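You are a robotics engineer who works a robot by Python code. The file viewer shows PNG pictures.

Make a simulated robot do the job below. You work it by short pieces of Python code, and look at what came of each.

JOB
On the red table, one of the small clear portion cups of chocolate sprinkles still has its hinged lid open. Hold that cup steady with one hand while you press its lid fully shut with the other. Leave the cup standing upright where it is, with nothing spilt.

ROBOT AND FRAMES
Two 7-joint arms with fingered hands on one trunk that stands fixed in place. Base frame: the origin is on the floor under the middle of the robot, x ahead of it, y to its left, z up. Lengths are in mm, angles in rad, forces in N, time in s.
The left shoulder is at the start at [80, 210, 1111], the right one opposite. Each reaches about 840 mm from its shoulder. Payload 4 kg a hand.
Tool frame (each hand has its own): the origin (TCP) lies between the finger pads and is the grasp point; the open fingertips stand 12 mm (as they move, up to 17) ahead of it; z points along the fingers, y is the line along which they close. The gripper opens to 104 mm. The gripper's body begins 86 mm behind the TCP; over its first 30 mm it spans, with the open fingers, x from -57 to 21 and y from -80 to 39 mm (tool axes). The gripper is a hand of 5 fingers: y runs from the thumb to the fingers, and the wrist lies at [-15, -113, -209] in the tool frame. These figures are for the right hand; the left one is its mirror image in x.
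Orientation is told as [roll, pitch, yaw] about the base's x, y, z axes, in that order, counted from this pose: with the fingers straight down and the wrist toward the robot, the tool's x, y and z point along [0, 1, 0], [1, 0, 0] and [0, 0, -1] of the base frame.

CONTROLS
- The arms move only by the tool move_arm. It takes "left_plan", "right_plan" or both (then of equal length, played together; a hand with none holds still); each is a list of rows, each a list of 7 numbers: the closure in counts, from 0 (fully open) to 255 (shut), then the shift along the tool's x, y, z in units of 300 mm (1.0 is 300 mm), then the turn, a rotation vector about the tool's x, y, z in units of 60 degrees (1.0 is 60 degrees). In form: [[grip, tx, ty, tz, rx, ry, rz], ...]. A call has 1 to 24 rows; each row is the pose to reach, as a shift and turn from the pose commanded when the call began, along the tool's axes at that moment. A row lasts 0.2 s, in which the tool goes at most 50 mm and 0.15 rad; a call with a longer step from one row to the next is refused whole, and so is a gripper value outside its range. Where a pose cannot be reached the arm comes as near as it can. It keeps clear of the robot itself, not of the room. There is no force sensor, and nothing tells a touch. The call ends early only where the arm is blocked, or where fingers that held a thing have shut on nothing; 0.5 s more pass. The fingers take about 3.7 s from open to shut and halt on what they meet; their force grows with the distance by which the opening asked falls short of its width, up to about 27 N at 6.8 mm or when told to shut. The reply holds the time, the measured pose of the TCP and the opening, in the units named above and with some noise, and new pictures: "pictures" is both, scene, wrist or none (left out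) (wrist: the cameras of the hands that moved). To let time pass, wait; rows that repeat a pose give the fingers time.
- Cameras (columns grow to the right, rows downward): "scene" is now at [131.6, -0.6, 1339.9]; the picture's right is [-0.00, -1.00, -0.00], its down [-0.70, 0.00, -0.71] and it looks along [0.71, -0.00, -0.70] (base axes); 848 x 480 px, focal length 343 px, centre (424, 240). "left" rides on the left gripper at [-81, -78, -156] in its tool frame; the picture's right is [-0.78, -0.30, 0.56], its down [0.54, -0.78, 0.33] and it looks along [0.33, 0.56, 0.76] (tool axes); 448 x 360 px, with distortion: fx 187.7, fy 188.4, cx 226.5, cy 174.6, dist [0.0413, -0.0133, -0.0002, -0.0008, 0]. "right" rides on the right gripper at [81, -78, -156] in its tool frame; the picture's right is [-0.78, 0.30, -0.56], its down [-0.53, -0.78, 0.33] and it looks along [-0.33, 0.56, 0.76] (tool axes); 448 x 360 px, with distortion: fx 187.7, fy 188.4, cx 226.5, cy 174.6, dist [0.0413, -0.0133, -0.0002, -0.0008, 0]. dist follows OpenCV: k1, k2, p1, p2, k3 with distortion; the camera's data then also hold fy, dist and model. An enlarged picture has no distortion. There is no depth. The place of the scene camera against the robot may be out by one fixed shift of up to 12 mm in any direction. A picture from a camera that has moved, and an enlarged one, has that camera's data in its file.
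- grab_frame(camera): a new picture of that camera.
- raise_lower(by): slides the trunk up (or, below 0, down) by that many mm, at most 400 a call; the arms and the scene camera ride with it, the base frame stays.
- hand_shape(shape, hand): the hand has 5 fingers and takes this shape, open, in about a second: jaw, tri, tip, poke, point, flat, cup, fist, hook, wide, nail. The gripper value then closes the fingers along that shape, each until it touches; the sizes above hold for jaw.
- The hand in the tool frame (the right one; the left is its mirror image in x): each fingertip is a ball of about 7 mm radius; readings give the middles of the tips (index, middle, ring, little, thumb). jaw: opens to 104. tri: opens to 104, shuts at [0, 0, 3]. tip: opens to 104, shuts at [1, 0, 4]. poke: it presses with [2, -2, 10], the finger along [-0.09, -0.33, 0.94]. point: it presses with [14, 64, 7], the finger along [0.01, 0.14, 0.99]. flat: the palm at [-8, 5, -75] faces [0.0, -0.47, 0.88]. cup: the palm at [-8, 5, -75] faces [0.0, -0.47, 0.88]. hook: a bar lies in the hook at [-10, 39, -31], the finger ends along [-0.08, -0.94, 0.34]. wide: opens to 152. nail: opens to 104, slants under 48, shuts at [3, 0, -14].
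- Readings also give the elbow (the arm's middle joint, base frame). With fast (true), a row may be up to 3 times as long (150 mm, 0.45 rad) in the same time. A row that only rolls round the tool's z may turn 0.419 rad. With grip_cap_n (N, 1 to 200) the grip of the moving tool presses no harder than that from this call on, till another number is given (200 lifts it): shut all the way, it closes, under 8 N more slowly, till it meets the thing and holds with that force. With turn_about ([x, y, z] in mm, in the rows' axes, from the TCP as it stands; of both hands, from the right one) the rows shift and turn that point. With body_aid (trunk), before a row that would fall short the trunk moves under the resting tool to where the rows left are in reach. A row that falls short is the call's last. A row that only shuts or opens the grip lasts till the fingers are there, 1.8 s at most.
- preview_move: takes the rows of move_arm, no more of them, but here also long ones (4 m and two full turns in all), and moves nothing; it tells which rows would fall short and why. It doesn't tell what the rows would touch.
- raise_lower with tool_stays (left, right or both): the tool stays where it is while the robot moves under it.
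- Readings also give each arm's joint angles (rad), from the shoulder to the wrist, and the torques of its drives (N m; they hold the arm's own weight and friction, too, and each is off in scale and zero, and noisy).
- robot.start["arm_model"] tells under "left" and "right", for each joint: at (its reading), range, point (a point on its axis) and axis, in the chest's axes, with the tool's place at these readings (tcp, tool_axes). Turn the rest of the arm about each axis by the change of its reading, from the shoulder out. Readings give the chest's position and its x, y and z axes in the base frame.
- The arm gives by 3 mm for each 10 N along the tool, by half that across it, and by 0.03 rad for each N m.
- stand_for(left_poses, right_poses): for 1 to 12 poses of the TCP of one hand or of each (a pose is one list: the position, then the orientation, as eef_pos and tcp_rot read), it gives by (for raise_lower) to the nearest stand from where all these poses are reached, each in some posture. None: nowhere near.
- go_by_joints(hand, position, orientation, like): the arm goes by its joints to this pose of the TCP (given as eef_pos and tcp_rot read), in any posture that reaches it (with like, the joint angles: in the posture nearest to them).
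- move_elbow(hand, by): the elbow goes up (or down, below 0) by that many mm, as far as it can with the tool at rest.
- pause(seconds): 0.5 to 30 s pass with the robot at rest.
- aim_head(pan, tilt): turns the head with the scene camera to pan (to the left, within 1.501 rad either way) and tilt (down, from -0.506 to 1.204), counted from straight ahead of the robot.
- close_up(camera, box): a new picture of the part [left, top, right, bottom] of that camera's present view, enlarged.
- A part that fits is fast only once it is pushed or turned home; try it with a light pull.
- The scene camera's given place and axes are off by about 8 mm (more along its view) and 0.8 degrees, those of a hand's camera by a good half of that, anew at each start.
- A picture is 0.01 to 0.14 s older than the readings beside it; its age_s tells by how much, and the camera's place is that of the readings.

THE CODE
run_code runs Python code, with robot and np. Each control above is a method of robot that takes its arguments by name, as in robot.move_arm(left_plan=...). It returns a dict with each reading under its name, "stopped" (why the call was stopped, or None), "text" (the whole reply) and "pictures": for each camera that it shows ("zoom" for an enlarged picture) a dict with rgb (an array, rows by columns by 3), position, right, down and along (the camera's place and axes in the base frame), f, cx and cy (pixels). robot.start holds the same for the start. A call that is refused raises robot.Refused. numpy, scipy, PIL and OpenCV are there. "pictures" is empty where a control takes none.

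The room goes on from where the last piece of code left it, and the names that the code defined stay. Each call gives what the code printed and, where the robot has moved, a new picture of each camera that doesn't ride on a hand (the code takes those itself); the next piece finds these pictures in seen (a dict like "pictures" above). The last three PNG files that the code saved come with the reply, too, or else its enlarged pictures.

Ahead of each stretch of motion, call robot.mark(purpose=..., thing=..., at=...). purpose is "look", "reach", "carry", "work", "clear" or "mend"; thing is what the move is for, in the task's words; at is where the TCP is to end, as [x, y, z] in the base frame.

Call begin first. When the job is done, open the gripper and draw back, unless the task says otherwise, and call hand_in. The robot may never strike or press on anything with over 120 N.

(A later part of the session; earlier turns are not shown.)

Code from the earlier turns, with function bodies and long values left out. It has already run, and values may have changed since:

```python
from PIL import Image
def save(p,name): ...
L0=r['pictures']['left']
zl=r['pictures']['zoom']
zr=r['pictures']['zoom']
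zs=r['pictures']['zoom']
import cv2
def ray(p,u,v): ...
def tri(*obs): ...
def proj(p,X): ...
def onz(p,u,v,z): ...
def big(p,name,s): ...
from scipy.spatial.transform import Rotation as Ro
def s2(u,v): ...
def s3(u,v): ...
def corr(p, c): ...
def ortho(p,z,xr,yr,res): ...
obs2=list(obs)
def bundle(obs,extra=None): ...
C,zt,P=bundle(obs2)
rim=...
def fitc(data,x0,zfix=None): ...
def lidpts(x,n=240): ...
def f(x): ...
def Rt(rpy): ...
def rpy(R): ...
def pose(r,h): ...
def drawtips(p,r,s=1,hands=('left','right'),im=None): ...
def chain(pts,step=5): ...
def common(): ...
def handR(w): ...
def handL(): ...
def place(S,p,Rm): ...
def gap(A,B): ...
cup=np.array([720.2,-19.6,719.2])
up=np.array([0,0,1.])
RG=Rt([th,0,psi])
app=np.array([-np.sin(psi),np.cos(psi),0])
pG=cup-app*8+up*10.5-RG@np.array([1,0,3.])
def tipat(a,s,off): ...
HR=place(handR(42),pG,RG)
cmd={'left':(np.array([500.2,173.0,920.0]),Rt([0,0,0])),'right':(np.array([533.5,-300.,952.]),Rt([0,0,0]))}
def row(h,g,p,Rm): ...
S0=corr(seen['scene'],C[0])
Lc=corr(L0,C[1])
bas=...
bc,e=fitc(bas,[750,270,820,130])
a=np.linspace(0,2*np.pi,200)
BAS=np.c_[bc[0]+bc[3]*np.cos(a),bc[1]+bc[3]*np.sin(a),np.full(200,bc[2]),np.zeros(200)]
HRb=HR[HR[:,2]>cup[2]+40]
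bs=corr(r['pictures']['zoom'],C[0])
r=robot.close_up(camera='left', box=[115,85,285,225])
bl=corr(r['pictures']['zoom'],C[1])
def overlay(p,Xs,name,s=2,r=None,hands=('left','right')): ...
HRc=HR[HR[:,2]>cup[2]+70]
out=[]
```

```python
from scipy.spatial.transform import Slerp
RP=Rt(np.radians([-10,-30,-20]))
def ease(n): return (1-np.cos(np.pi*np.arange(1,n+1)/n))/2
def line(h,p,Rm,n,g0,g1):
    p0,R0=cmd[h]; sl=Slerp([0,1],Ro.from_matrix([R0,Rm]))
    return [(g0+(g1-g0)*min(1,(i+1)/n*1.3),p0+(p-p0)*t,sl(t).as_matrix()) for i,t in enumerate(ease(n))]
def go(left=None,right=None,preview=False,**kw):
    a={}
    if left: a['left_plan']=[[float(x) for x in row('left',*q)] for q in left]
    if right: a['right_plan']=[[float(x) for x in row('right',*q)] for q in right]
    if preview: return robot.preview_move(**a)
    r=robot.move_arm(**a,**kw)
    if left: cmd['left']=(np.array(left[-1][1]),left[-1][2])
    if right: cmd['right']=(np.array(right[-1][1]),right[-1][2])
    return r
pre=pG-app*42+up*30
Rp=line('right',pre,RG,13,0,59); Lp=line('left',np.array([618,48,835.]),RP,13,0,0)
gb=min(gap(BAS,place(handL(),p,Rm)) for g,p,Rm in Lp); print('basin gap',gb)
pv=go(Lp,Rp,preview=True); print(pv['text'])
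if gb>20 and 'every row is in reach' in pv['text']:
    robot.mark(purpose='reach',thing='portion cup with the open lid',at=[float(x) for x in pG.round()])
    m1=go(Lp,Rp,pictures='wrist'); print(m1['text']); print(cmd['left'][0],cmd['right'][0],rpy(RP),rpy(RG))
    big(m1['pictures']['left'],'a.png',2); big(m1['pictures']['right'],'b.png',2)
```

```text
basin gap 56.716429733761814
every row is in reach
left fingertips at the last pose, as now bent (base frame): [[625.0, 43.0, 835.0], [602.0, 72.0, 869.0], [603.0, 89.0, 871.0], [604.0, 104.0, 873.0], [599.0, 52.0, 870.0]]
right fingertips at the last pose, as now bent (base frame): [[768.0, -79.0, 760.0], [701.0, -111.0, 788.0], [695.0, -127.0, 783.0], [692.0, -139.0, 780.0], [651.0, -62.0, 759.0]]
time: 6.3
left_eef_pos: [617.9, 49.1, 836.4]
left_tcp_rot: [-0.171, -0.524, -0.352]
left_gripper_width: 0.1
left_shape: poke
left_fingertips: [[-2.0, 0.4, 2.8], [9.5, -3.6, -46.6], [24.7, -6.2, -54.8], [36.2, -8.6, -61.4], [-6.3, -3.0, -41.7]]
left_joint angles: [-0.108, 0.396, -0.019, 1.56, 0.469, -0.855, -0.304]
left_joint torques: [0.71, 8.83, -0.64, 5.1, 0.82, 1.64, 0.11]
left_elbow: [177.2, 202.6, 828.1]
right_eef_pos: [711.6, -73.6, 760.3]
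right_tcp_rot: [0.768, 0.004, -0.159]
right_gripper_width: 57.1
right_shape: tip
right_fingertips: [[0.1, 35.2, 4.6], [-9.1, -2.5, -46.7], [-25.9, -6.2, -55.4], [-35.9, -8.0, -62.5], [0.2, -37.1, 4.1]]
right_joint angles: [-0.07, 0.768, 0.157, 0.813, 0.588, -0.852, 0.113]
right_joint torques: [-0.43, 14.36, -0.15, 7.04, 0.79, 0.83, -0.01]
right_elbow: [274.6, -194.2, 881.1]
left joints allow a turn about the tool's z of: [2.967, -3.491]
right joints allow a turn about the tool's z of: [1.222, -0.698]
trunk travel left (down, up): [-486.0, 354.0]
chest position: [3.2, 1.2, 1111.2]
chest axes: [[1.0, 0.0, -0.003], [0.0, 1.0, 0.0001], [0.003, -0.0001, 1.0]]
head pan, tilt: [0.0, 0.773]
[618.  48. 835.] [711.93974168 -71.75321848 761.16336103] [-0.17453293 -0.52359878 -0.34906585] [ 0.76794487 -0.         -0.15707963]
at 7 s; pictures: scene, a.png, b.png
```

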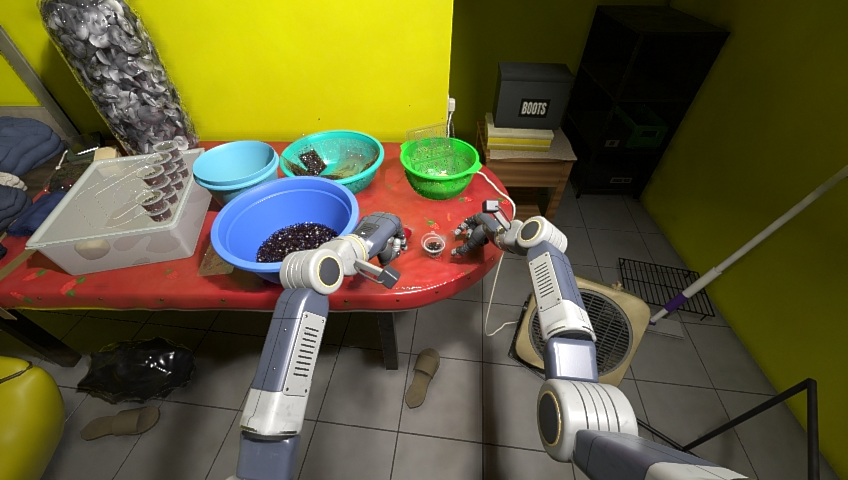

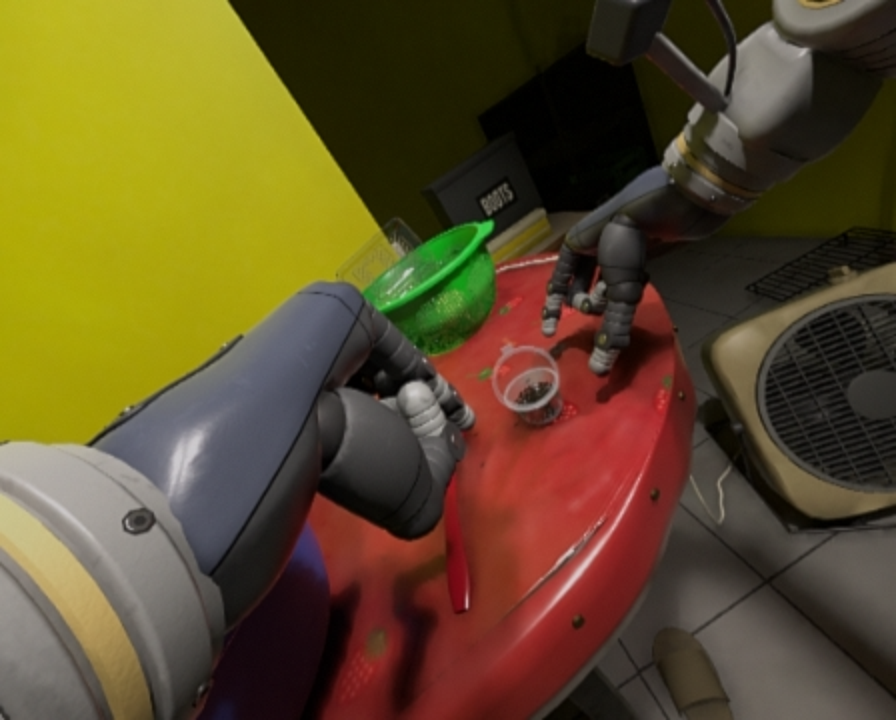

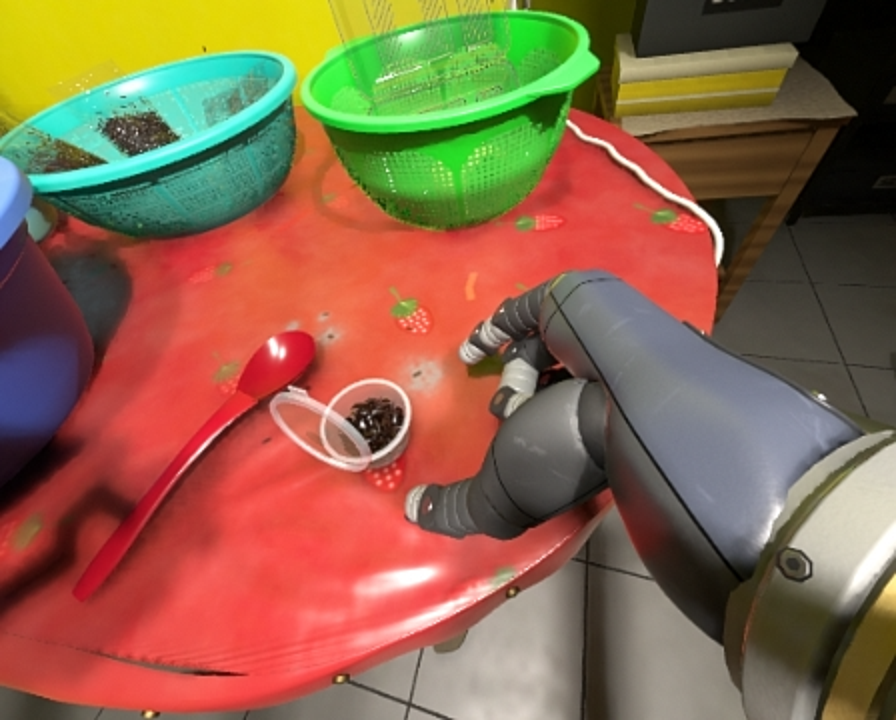

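```python
def zoom(cam,box):
    return robot.close_up(camera=cam,box=[int(b) for b in box])['pictures']['zoom']
s1=zoom('scene',[375,200,515,280]); l1=zoom('left',[215,115,345,220]); r1_=zoom('right',[120,130,290,270])
def cupmodel(c=None):
    c=cup if c is None else c
    a=np.linspace(0,2*np.pi,60)
    return [np.c_[c[0]+25.6*np.cos(a),c[1]+25.6*np.sin(a),np.full(60,c[2]+26.5)],np.c_[c[0]+18.7*np.cos(a),c[1]+18.7*np.sin(a),np.full(60,c[2])]]
PP=np.array([P[k] for k in P if k[0]!='_'])
overlay(corr(s1,C[0]),cupmodel()+[PP],'a.png',2,m1)
overlay(corr(l1,C[1]),cupmodel()+[PP],'b.png',3,m1)
overlay(corr(r1_,C[2]),cupmodel()+[PP],'c.png',3,m1)
for n,p,c,s in (('s',s1,C[0],2),('l',l1,C[1],3),('r',r1_,C[2],3)):
    print(n,p['position'],{k:tuple(int(x) for x in ((proj(corr(p,c),P[k])[0]+.5)*s-.5).round()) for k in P if k[0]!='_'})
```

```text
s [ 132.    -0.2 1339.8] {'A': (1007, 428), 'B': (939, 378), 'C': (713, 336), 'D': (384, 292), 'E': (425, 507), 'F': (360, 640), 'G': (778, 465), 'H': (605, 210), 'I': (1059, 208), 'j': (749, 1105), 'k': (1135, 934), 'l': (1422, 714), 't1': (683, 373), 't2': (729, 381)}
l [458.3  50.3 942. ] {'A': (658, 603), 'B': (564, 623), 'C': (358, 743), 'D': (68, 928), 'E': (235, 1045), 'F': (271, 1200), 'G': (503, 772), 'H': (196, 745), 'I': (530, 479), 'j': (1143, 1341), 'k': (1282, 843), 'l': (1252, 500), 't1': (366, 609), 't2': (417, 578)}
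r [ 629.5 -108.5  931.1] {'A': (974, 390), 'B': (904, 318), 'C': (661, 262), 'D': (337, 211), 'E': (270, 491), 'F': (119, 690), 'G': (687, 439), 'H': (592, 112), 'I': (1082, 98), 'j': (409, 1574), 'k': (1053, 1256), 'l': (1516, 848), 't1': (201, 484), 't2': (267, 502)}
at 7 s; pictures: a.png, b.png, c.png
```

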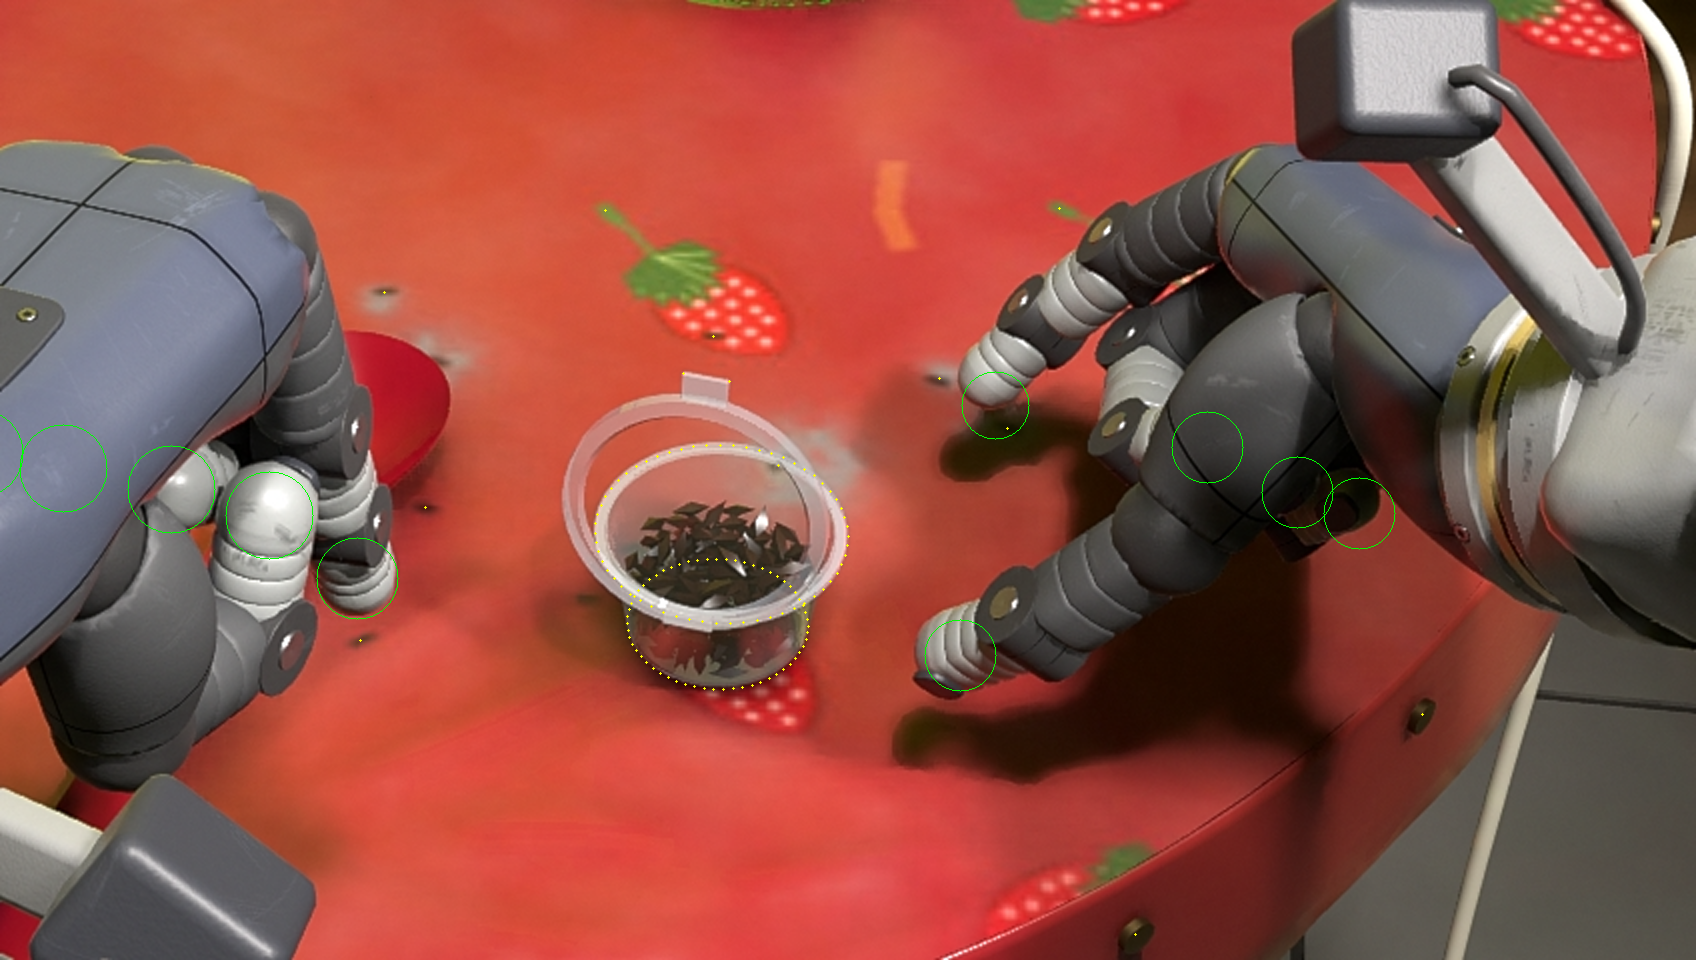

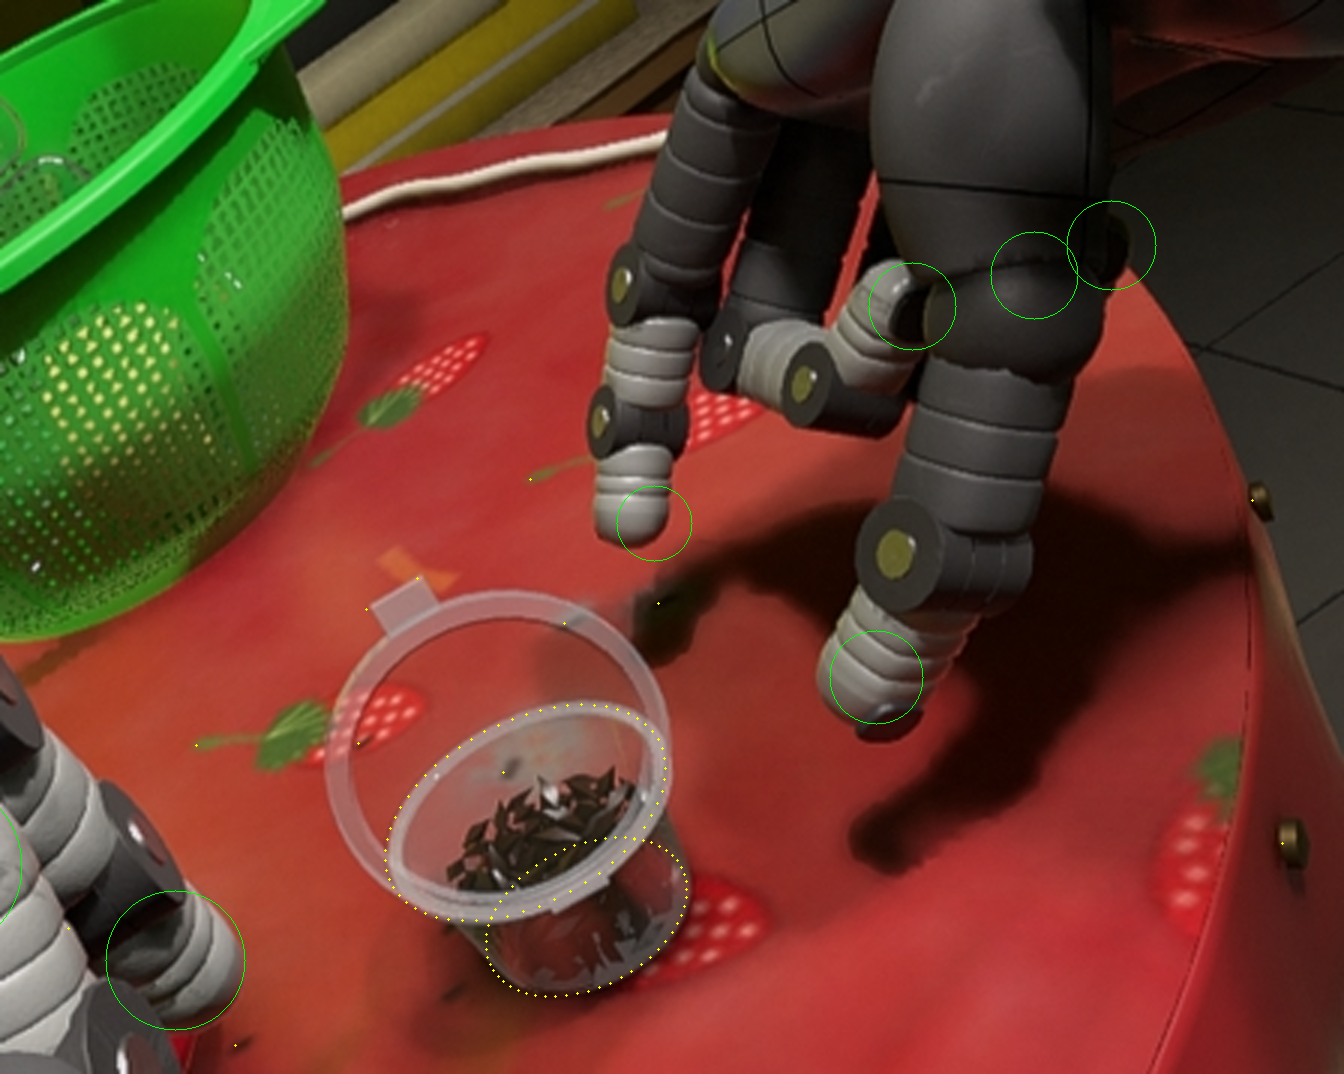

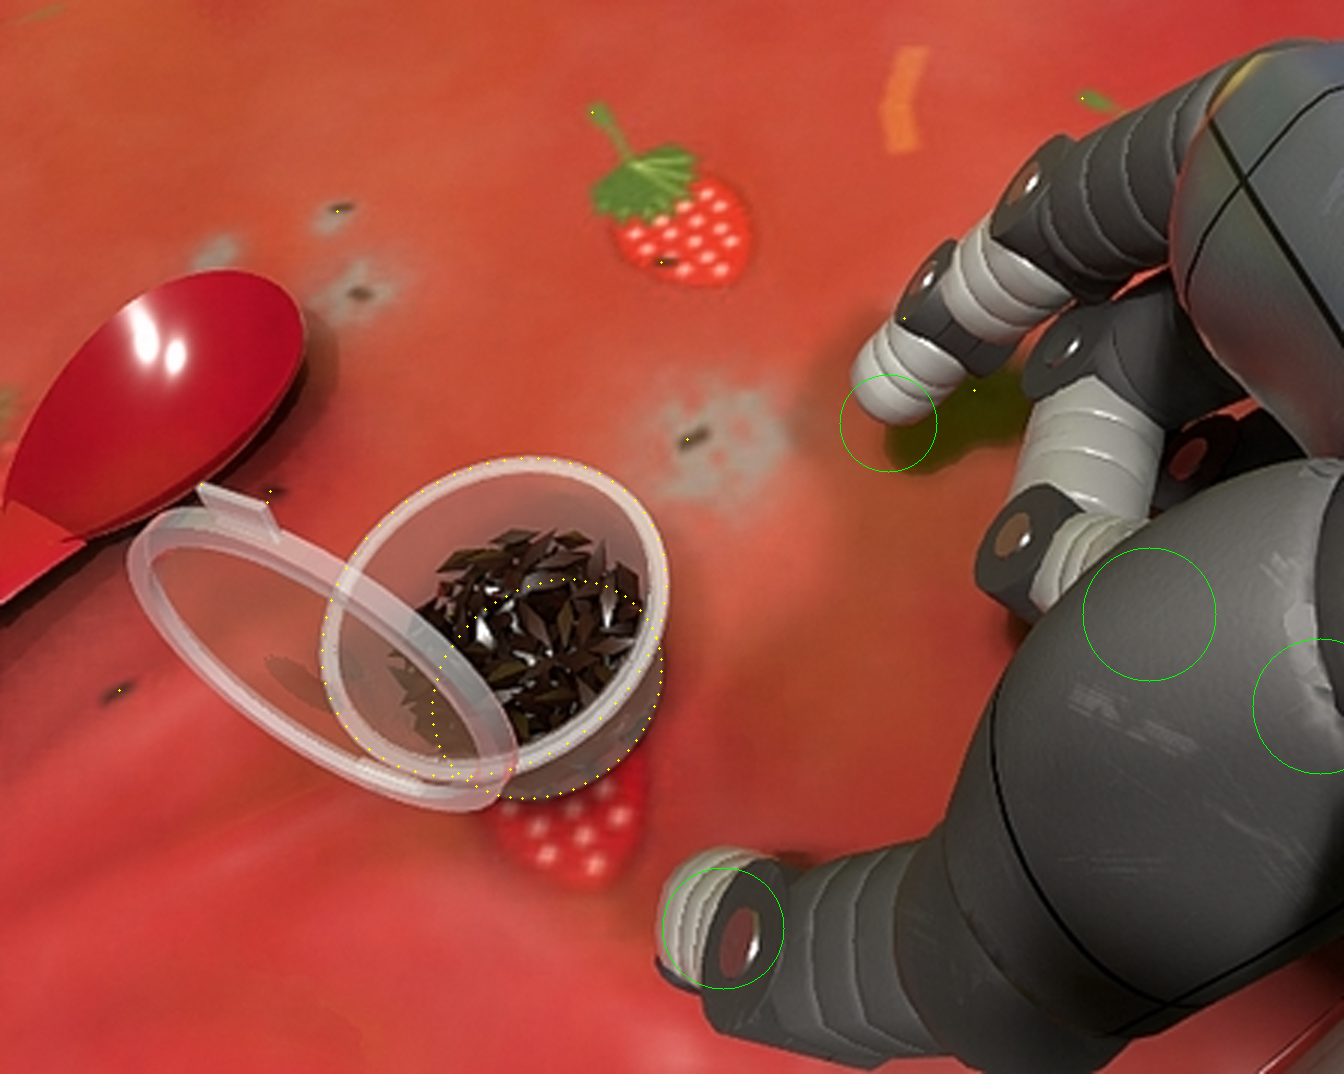

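```python
obs3=list(obs2)
for k,q in {'C':(366,739),'G':(512,766),'H':(205,744),'I':(538,475),'B':(573,618),'E':(242,1043),'k':(1293,842),'l':(1261,498),'t1':(371,606),'t2':(423,576)}.items(): obs3.append((k,'l',l1,s3(*q)))
for k,q in {'C':(667,262),'D':(340,208),'F':(117,692),'G':(693,437),'H':(598,111),'I':(1092,97),'t1':(198,483),'t2':(266,503)}.items(): obs3.append((k,'r',r1_,s3(*q)))
Cold,Pold=C,P
C,zt,P=bundle(obs3)
S1,L1,R1=corr(s1,C[0]),corr(l1,C[1]),corr(r1_,C[2])
pR,RR=pose(m1,'right'); pL,RL=pose(m1,'left')
for n,a,b,c in (('iDIP',(1019,303),(601,420),(925,281)),('iPIP',(1101,231),(622,284),(1024,186)),('mPIP',(1127,332),(722,343),(1063,350)),('mDIP',(1113,424),(803,383),(1012,535)),('tIP',(1004,604),(895,553),(738,942)),('itip',(992,375),(631,508),(897,378)),('ttip',(953,652),(866,675),(722,912)),('tMCP',(1170,535),(1012,310),(1005,940))):
    X,e=tri((S1,*s2(*a)),(L1,*s3(*b)),(R1,*s3(*c))); print(n,(RR.T@(X-pR)).round(1),X,e)
for n,a,b in (('L iDIP',(377,524),(146,840)),('L tIP',(290,648),(135,1065)),('L tip',(358,578),(175,957))):
    X,e=tri((S1,*s2(*a)),(L1,*s3(*b))); print(n,(RL.T@(X-pL)).round(1),e)
X,e=tri((S1,*s2(125,725)),(corr(m1['pictures']['left'],C[1]),*s2(412,508))); print('L tMCP',(RL.T@(X-pL)).round(1),e)
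rim=[(corr(z,C[i]),l) for z,i,(_,l) in zip((zr,zl,zs),(2,1,0),rim)]+[(R1,[s3(*q) for q in [(319,655),(345,560),(430,480),(530,456),(620,488),(670,580),(645,680),(570,752)]])]
print(fitc(rim,[720,-20,746,25]))
```

```text
cost 26.878117785672487 table 719.8252987957688 1.251431832334093
[[-2.8727  6.169   0.535   0.0029 -0.0025 -0.0085]
 [-0.7219 -2.1605 -5.2793 -0.0073  0.0009  0.0054]
 [ 0.4362  3.4093  3.6726  0.0009  0.0049  0.0088]]
A [775.8 -84.5 719.9] [1.  0.8 1.3]
B [791.7 -70.6 719.8] [1.  0.9 1.3]
C [804.7 -21.4 719.8] [1.  0.9 1.3]
D [818.4  52.5 719.9] [1.  1.  1.3]
E [749.8  40.9 719.8] [0.9 0.9 1.3]
F [710.3  52.8 720.2] [0.8 0.9 1.3]
G [764.3 -34.7 719.7] [0.9 0.8 1.3]
H [847.    2.9 719.7] [1.1 0.9 1.3]
I [ 849.5 -101.3  719.7] [1.1 0.8 1.3]
_a [522.1  91.6   0.3] [1.6 1.9 1. ]
_b [ 488.7 -204.6    0.2] [1.5 1.9 1. ]
_c [ 785.1 -238.1    0.1] [1.6 2.1 1. ]
_d [818.4  58.    0. ] [1.8 2.1 1. ]
_e [557.  387.2  -0.1] [2.  2.2 1. ]
_f [ 455.7 -500.5   -0.2] [1.6 2.3 1. ]
j [607.1 -25.6 701.5] [0.8 0.8 1.3]
k [ 649.7 -103.1  701.3] [0.7 0.8 1.3]
l [ 708.3 -167.6  702.5] [0.8 0.9 1.3]
t1 [700.5 -11.9 805. ] [0.8 0.7 1.1]
t2 [698.6 -20.5 804.7] [0.8 0.7 1.1]
2.391190237276055
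iDIP [  9.   45.  -10.6] [755.9 -81.6 774. ] [0.1, 0.4, 0.2]
iPIP [ 12.9  45.3 -35.8] [754.  -96.2 794.8] [0.4, 0.2, 0.3]
mPIP [ -2.3  32.  -30.6] [ 739.6 -101.3  780.6] [0.5, 0.3, 0.3]
mDIP [ -1.8   4.5 -30.6] [712.6 -96.6 781. ] [0.1, 0.1, 0.1]
tIP [  8.2 -45.  -17.1] [666.3 -72.4 778.5] [0.4, 0.1, 0.2]
itip [ 1.  39.2  3.5] [750.8 -76.7 758.3] [0.3, 0.3, 0.3]
ttip [ -0.2 -37.9   4.4] [674.6 -64.7 757.1] [0.8, 0.5, 0.3]
tMCP [  3.5 -44.4 -53.1] [ 662.5 -100.6  801.1] [0.7, 0.2, 0.8]
L iDIP [-10.4   6.8  -8.8] [0.1, 0.1]
L tIP [-12.3 -21.  -27.9] [0.4, 0.4]
L tip [-4.5 -0.7  1.4] [0.5, 0.5]
L tMCP [ -3.2 -45.  -54.4] [1.0, 1.0]
(array([716.47920411, -20.89731839, 746.50577275,  25.86833384]), np.float64(0.4784036571548806))
at 7 s; pictures: none, as the robot has not moved
```

```python
pv=robot.preview_move(right_plan=[[59,0,0,0,0,0,0]],left_plan=[[0,0,0,0,0,0,0]]); print(pv['text']); print(pv.keys())
print([ (pR+RR@np.array(f)).round(1) for f in m1['right_fingertips']])
cup=np.array([716.5,-20.9,719.9])
PP=np.array([P[k] for k in P if k[0]!='_'])
overlay(R1,cupmodel()+[PP],'a.png',3,m1)
overlay(L1,cupmodel()+[PP],'b.png',3,m1)
p=corr(m1['pictures']['right'],C[2]); im=drawtips(p,m1,6,('right',)); Image.fromarray(im[130*6:280*6,150*6:320*6]).save('c.png')
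```

```text
every row is in reach
left fingertips at the last pose, as now bent (base frame): [[618.0, 46.0, 833.0], [600.0, 73.0, 872.0], [601.0, 91.0, 875.0], [602.0, 104.0, 879.0], [597.0, 58.0, 870.0]]
right fingertips at the last pose, as now bent (base frame): [[754.0, -77.0, 758.0], [701.0, -111.0, 788.0], [694.0, -128.0, 784.0], [692.0, -139.0, 781.0], [666.0, -63.0, 759.0]]
dict_keys(['stopped', 'text', 'every row is in reach', 'left fingertips at the last pose, as now bent (base frame)', 'right fingertips at the last pose, as now bent (base frame)', 'pictures'])
[array([746.9, -75.9, 756.9]), array([ 703.1, -111.7,  787.6]), array([ 696.5, -129. ,  782.2]), array([ 692.8, -140.7,  780.3]), array([675.4, -64.8, 757.6])]
at 7 s; pictures: scene, a.png, b.png, c.png
```

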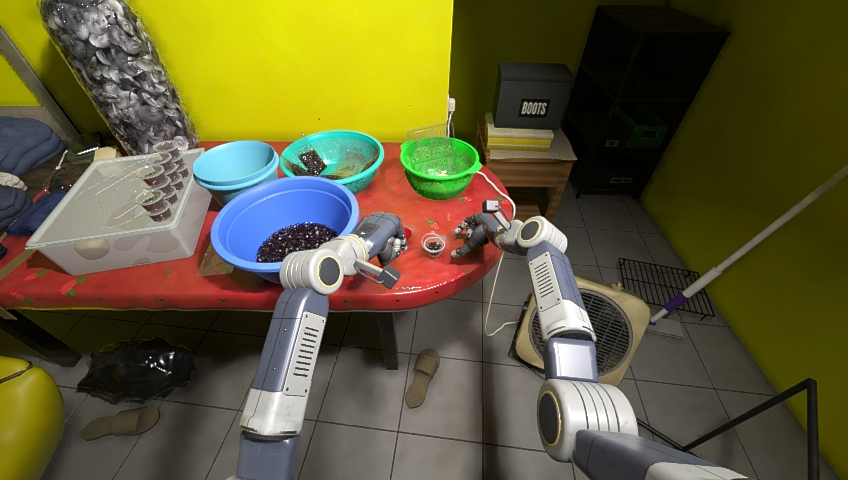

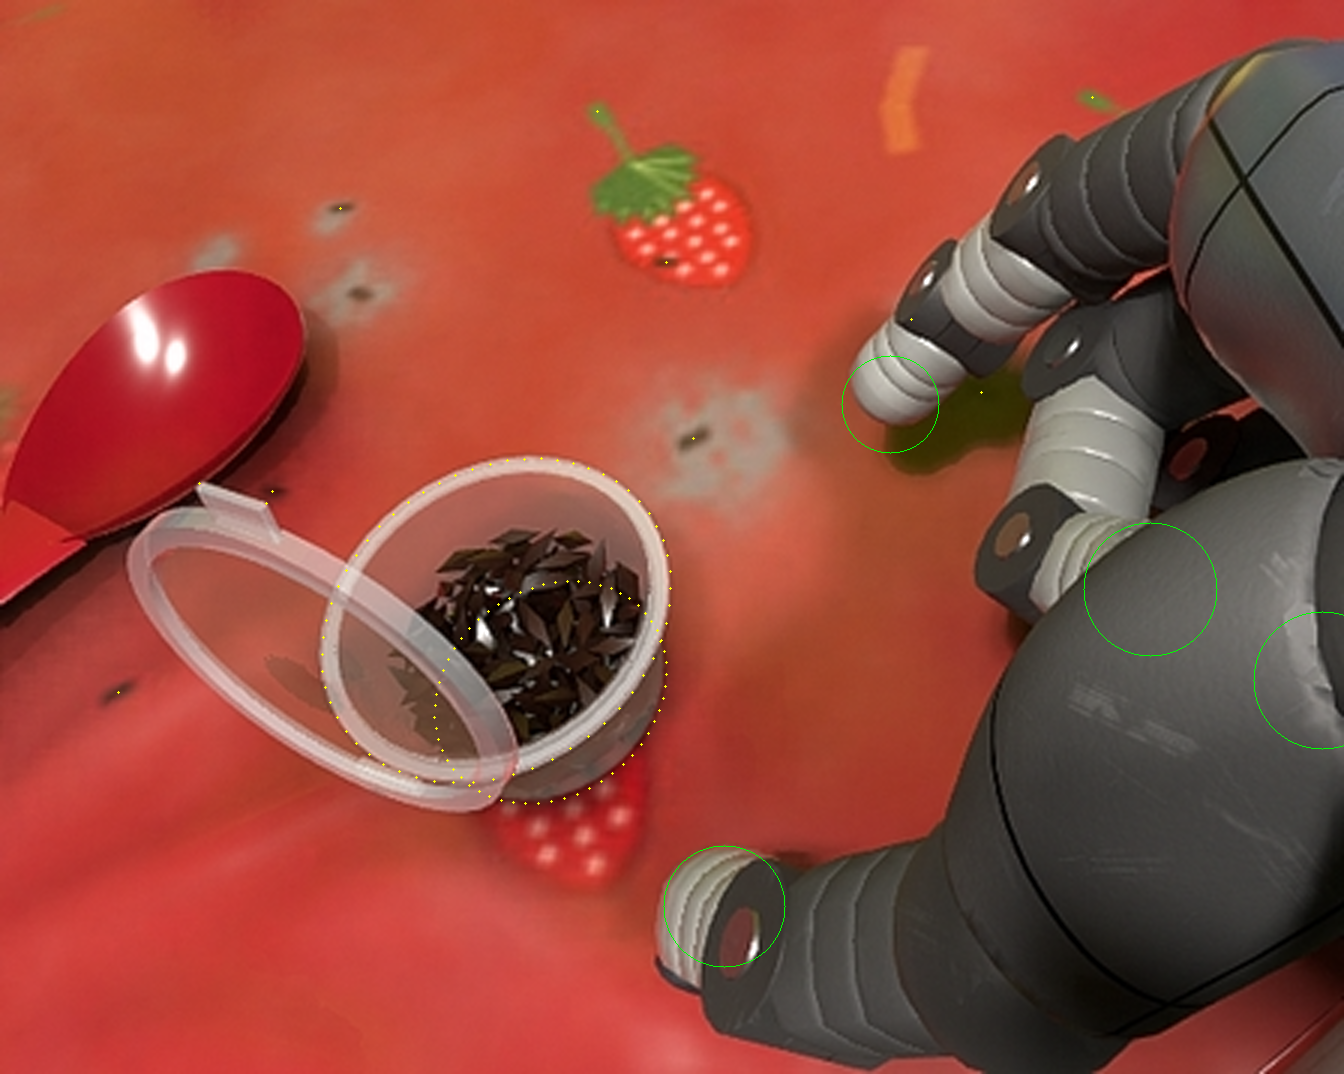

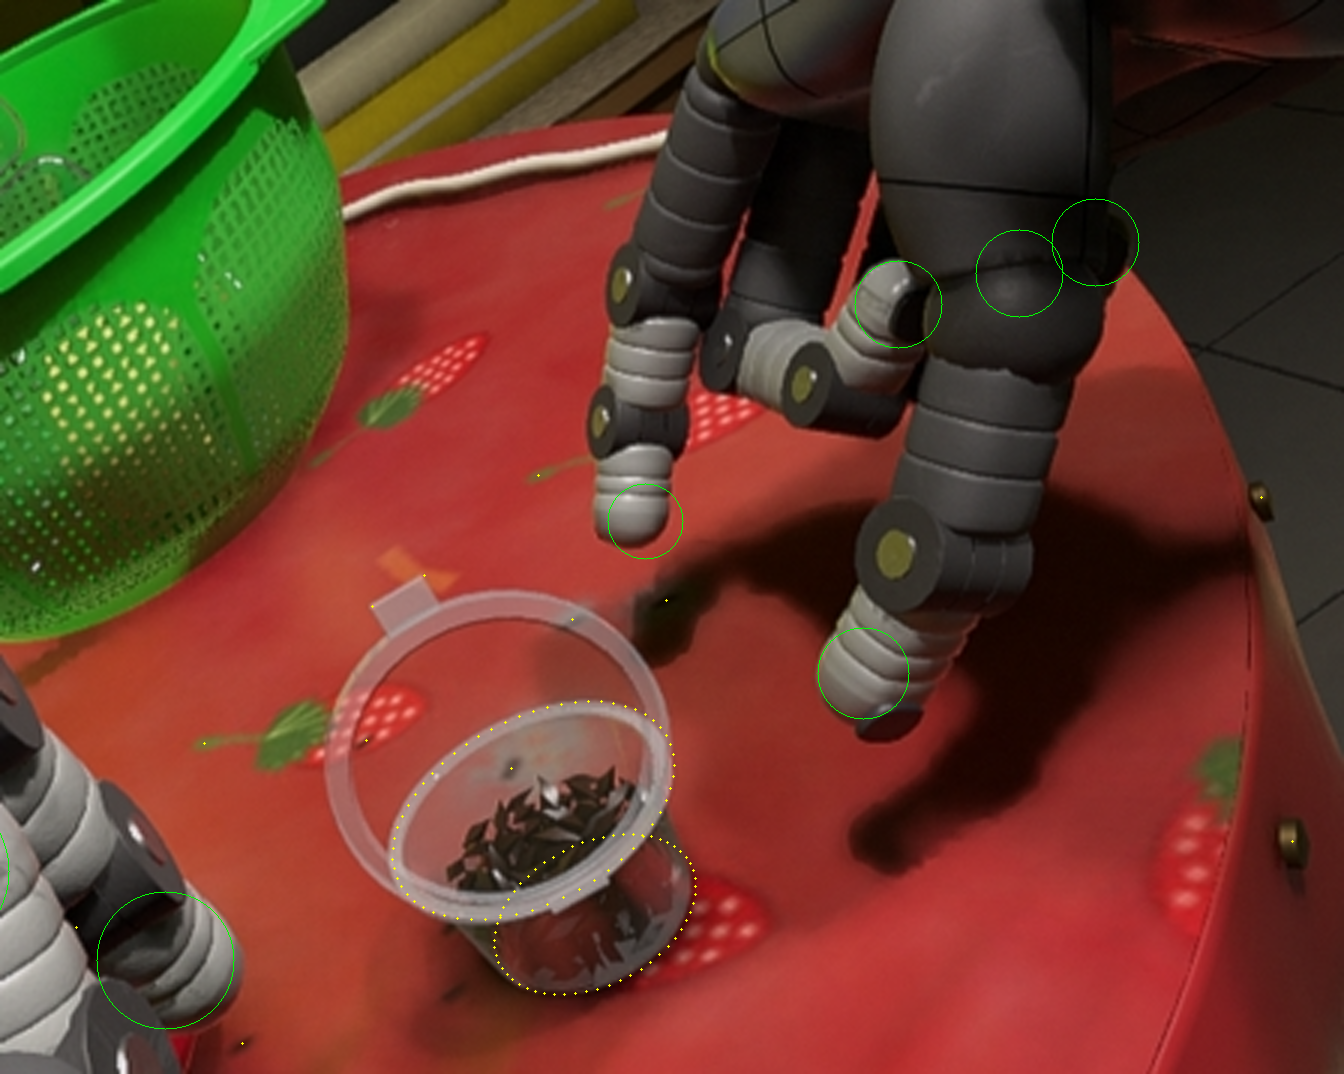

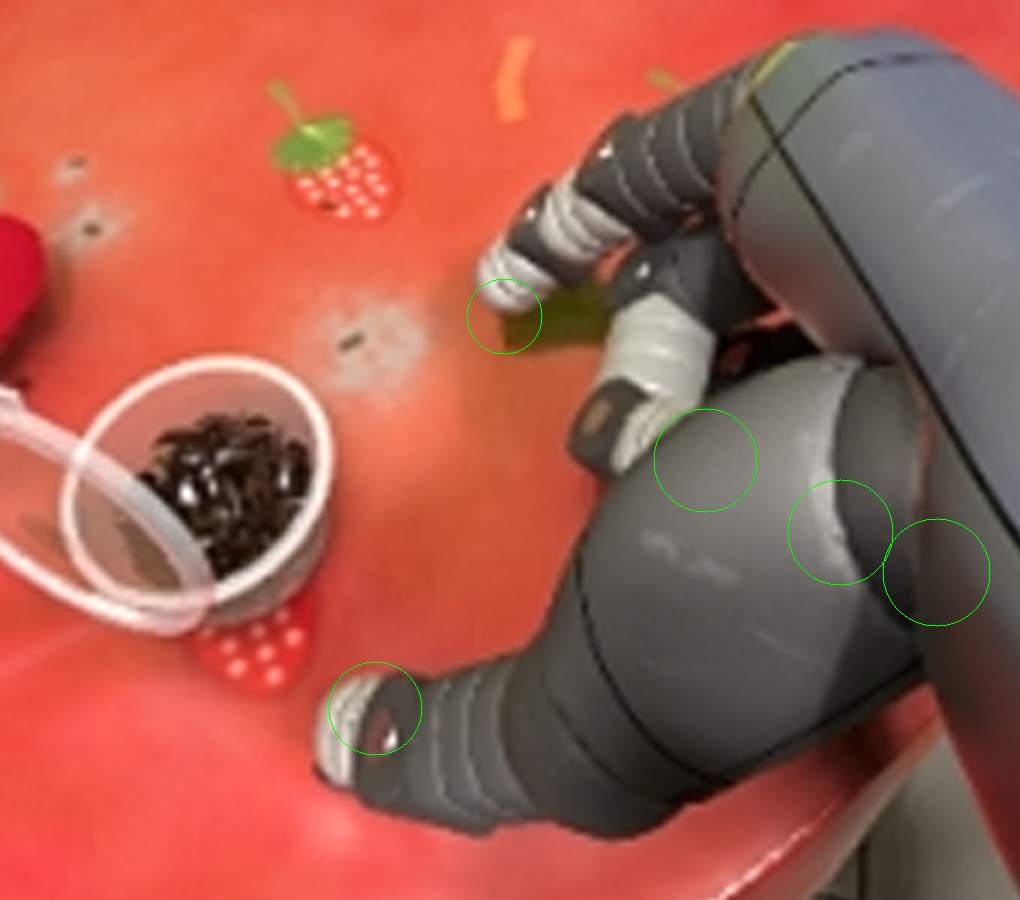

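```python
pG=cup-app*7.5+up*11.5-RG@np.array([0.2,-0.3,4.3])
tgt=pG+np.array([0.2,0.9,0.5])
p0=cmd['right'][0]
path=[]
for t in ease(6):
    q=p0+(tgt-p0)*t; q[2]=p0[2]+(tgt[2]-p0[2])*(1-(1-t)**1.4)
    path.append((59,q,RG))
print(go(right=path,preview=True)['text'])
robot.mark(purpose='reach',thing='portion cup with the open lid',at=[float(x) for x in pG.round()])
m2=go(right=path); print({k:v for k,v in m2.items() if k.startswith('right') or k in('stopped','time')}, pG)
def look(m,model=None,sb=(385,210,485,270),lb=(225,145,325,225),rb=(165,150,275,240)):
    global S_,L_,R_
    S_,L_,R_=corr(zoom('scene',sb),C[0]),corr(zoom('left',lb),C[1]),corr(zoom('right',rb),C[2])
    model=cupmodel() if model is None else model
    overlay(S_,model,'a.png',2,m); overlay(L_,model,'b.png',3,m); overlay(R_,model,'c.png',3,m)
look(m2,rb=(150,145,290,260))
```

```text
every row is in reach
right fingertips at the last pose, as now bent (base frame): [[758.0, -35.0, 732.0], [705.0, -69.0, 762.0], [698.0, -86.0, 758.0], [695.0, -98.0, 754.0], [670.0, -22.0, 732.0]]
{'stopped': None, 'time': 8.8, 'right_eef_pos': [711.9, -30.5, 735.3], 'right_tcp_rot': [0.768, 0.004, -0.159], 'right_gripper_width': 81.6, 'right_shape': 'tip', 'right_fingertips': [[0.0, 46.9, 4.1], [-9.1, -2.5, -46.7], [-25.9, -6.2, -55.4], [-35.9, -8.0, -62.5], [0.0, -48.4, 3.5]], 'right_joint angles': [-0.143, 0.775, 0.152, 0.716, 0.583, -0.728, 0.129], 'right_joint torques': [-1.01, 14.33, 0.15, 7.05, 0.67, 0.84, -0.03], 'right_elbow': [268.9, -178.1, 881.4], "right joints allow a turn about the tool's z of": [1.222, -0.698]} [715.13326751 -31.44694529 734.35422947]
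at 9 s; pictures: scene, a.png, b.png, c.png
```

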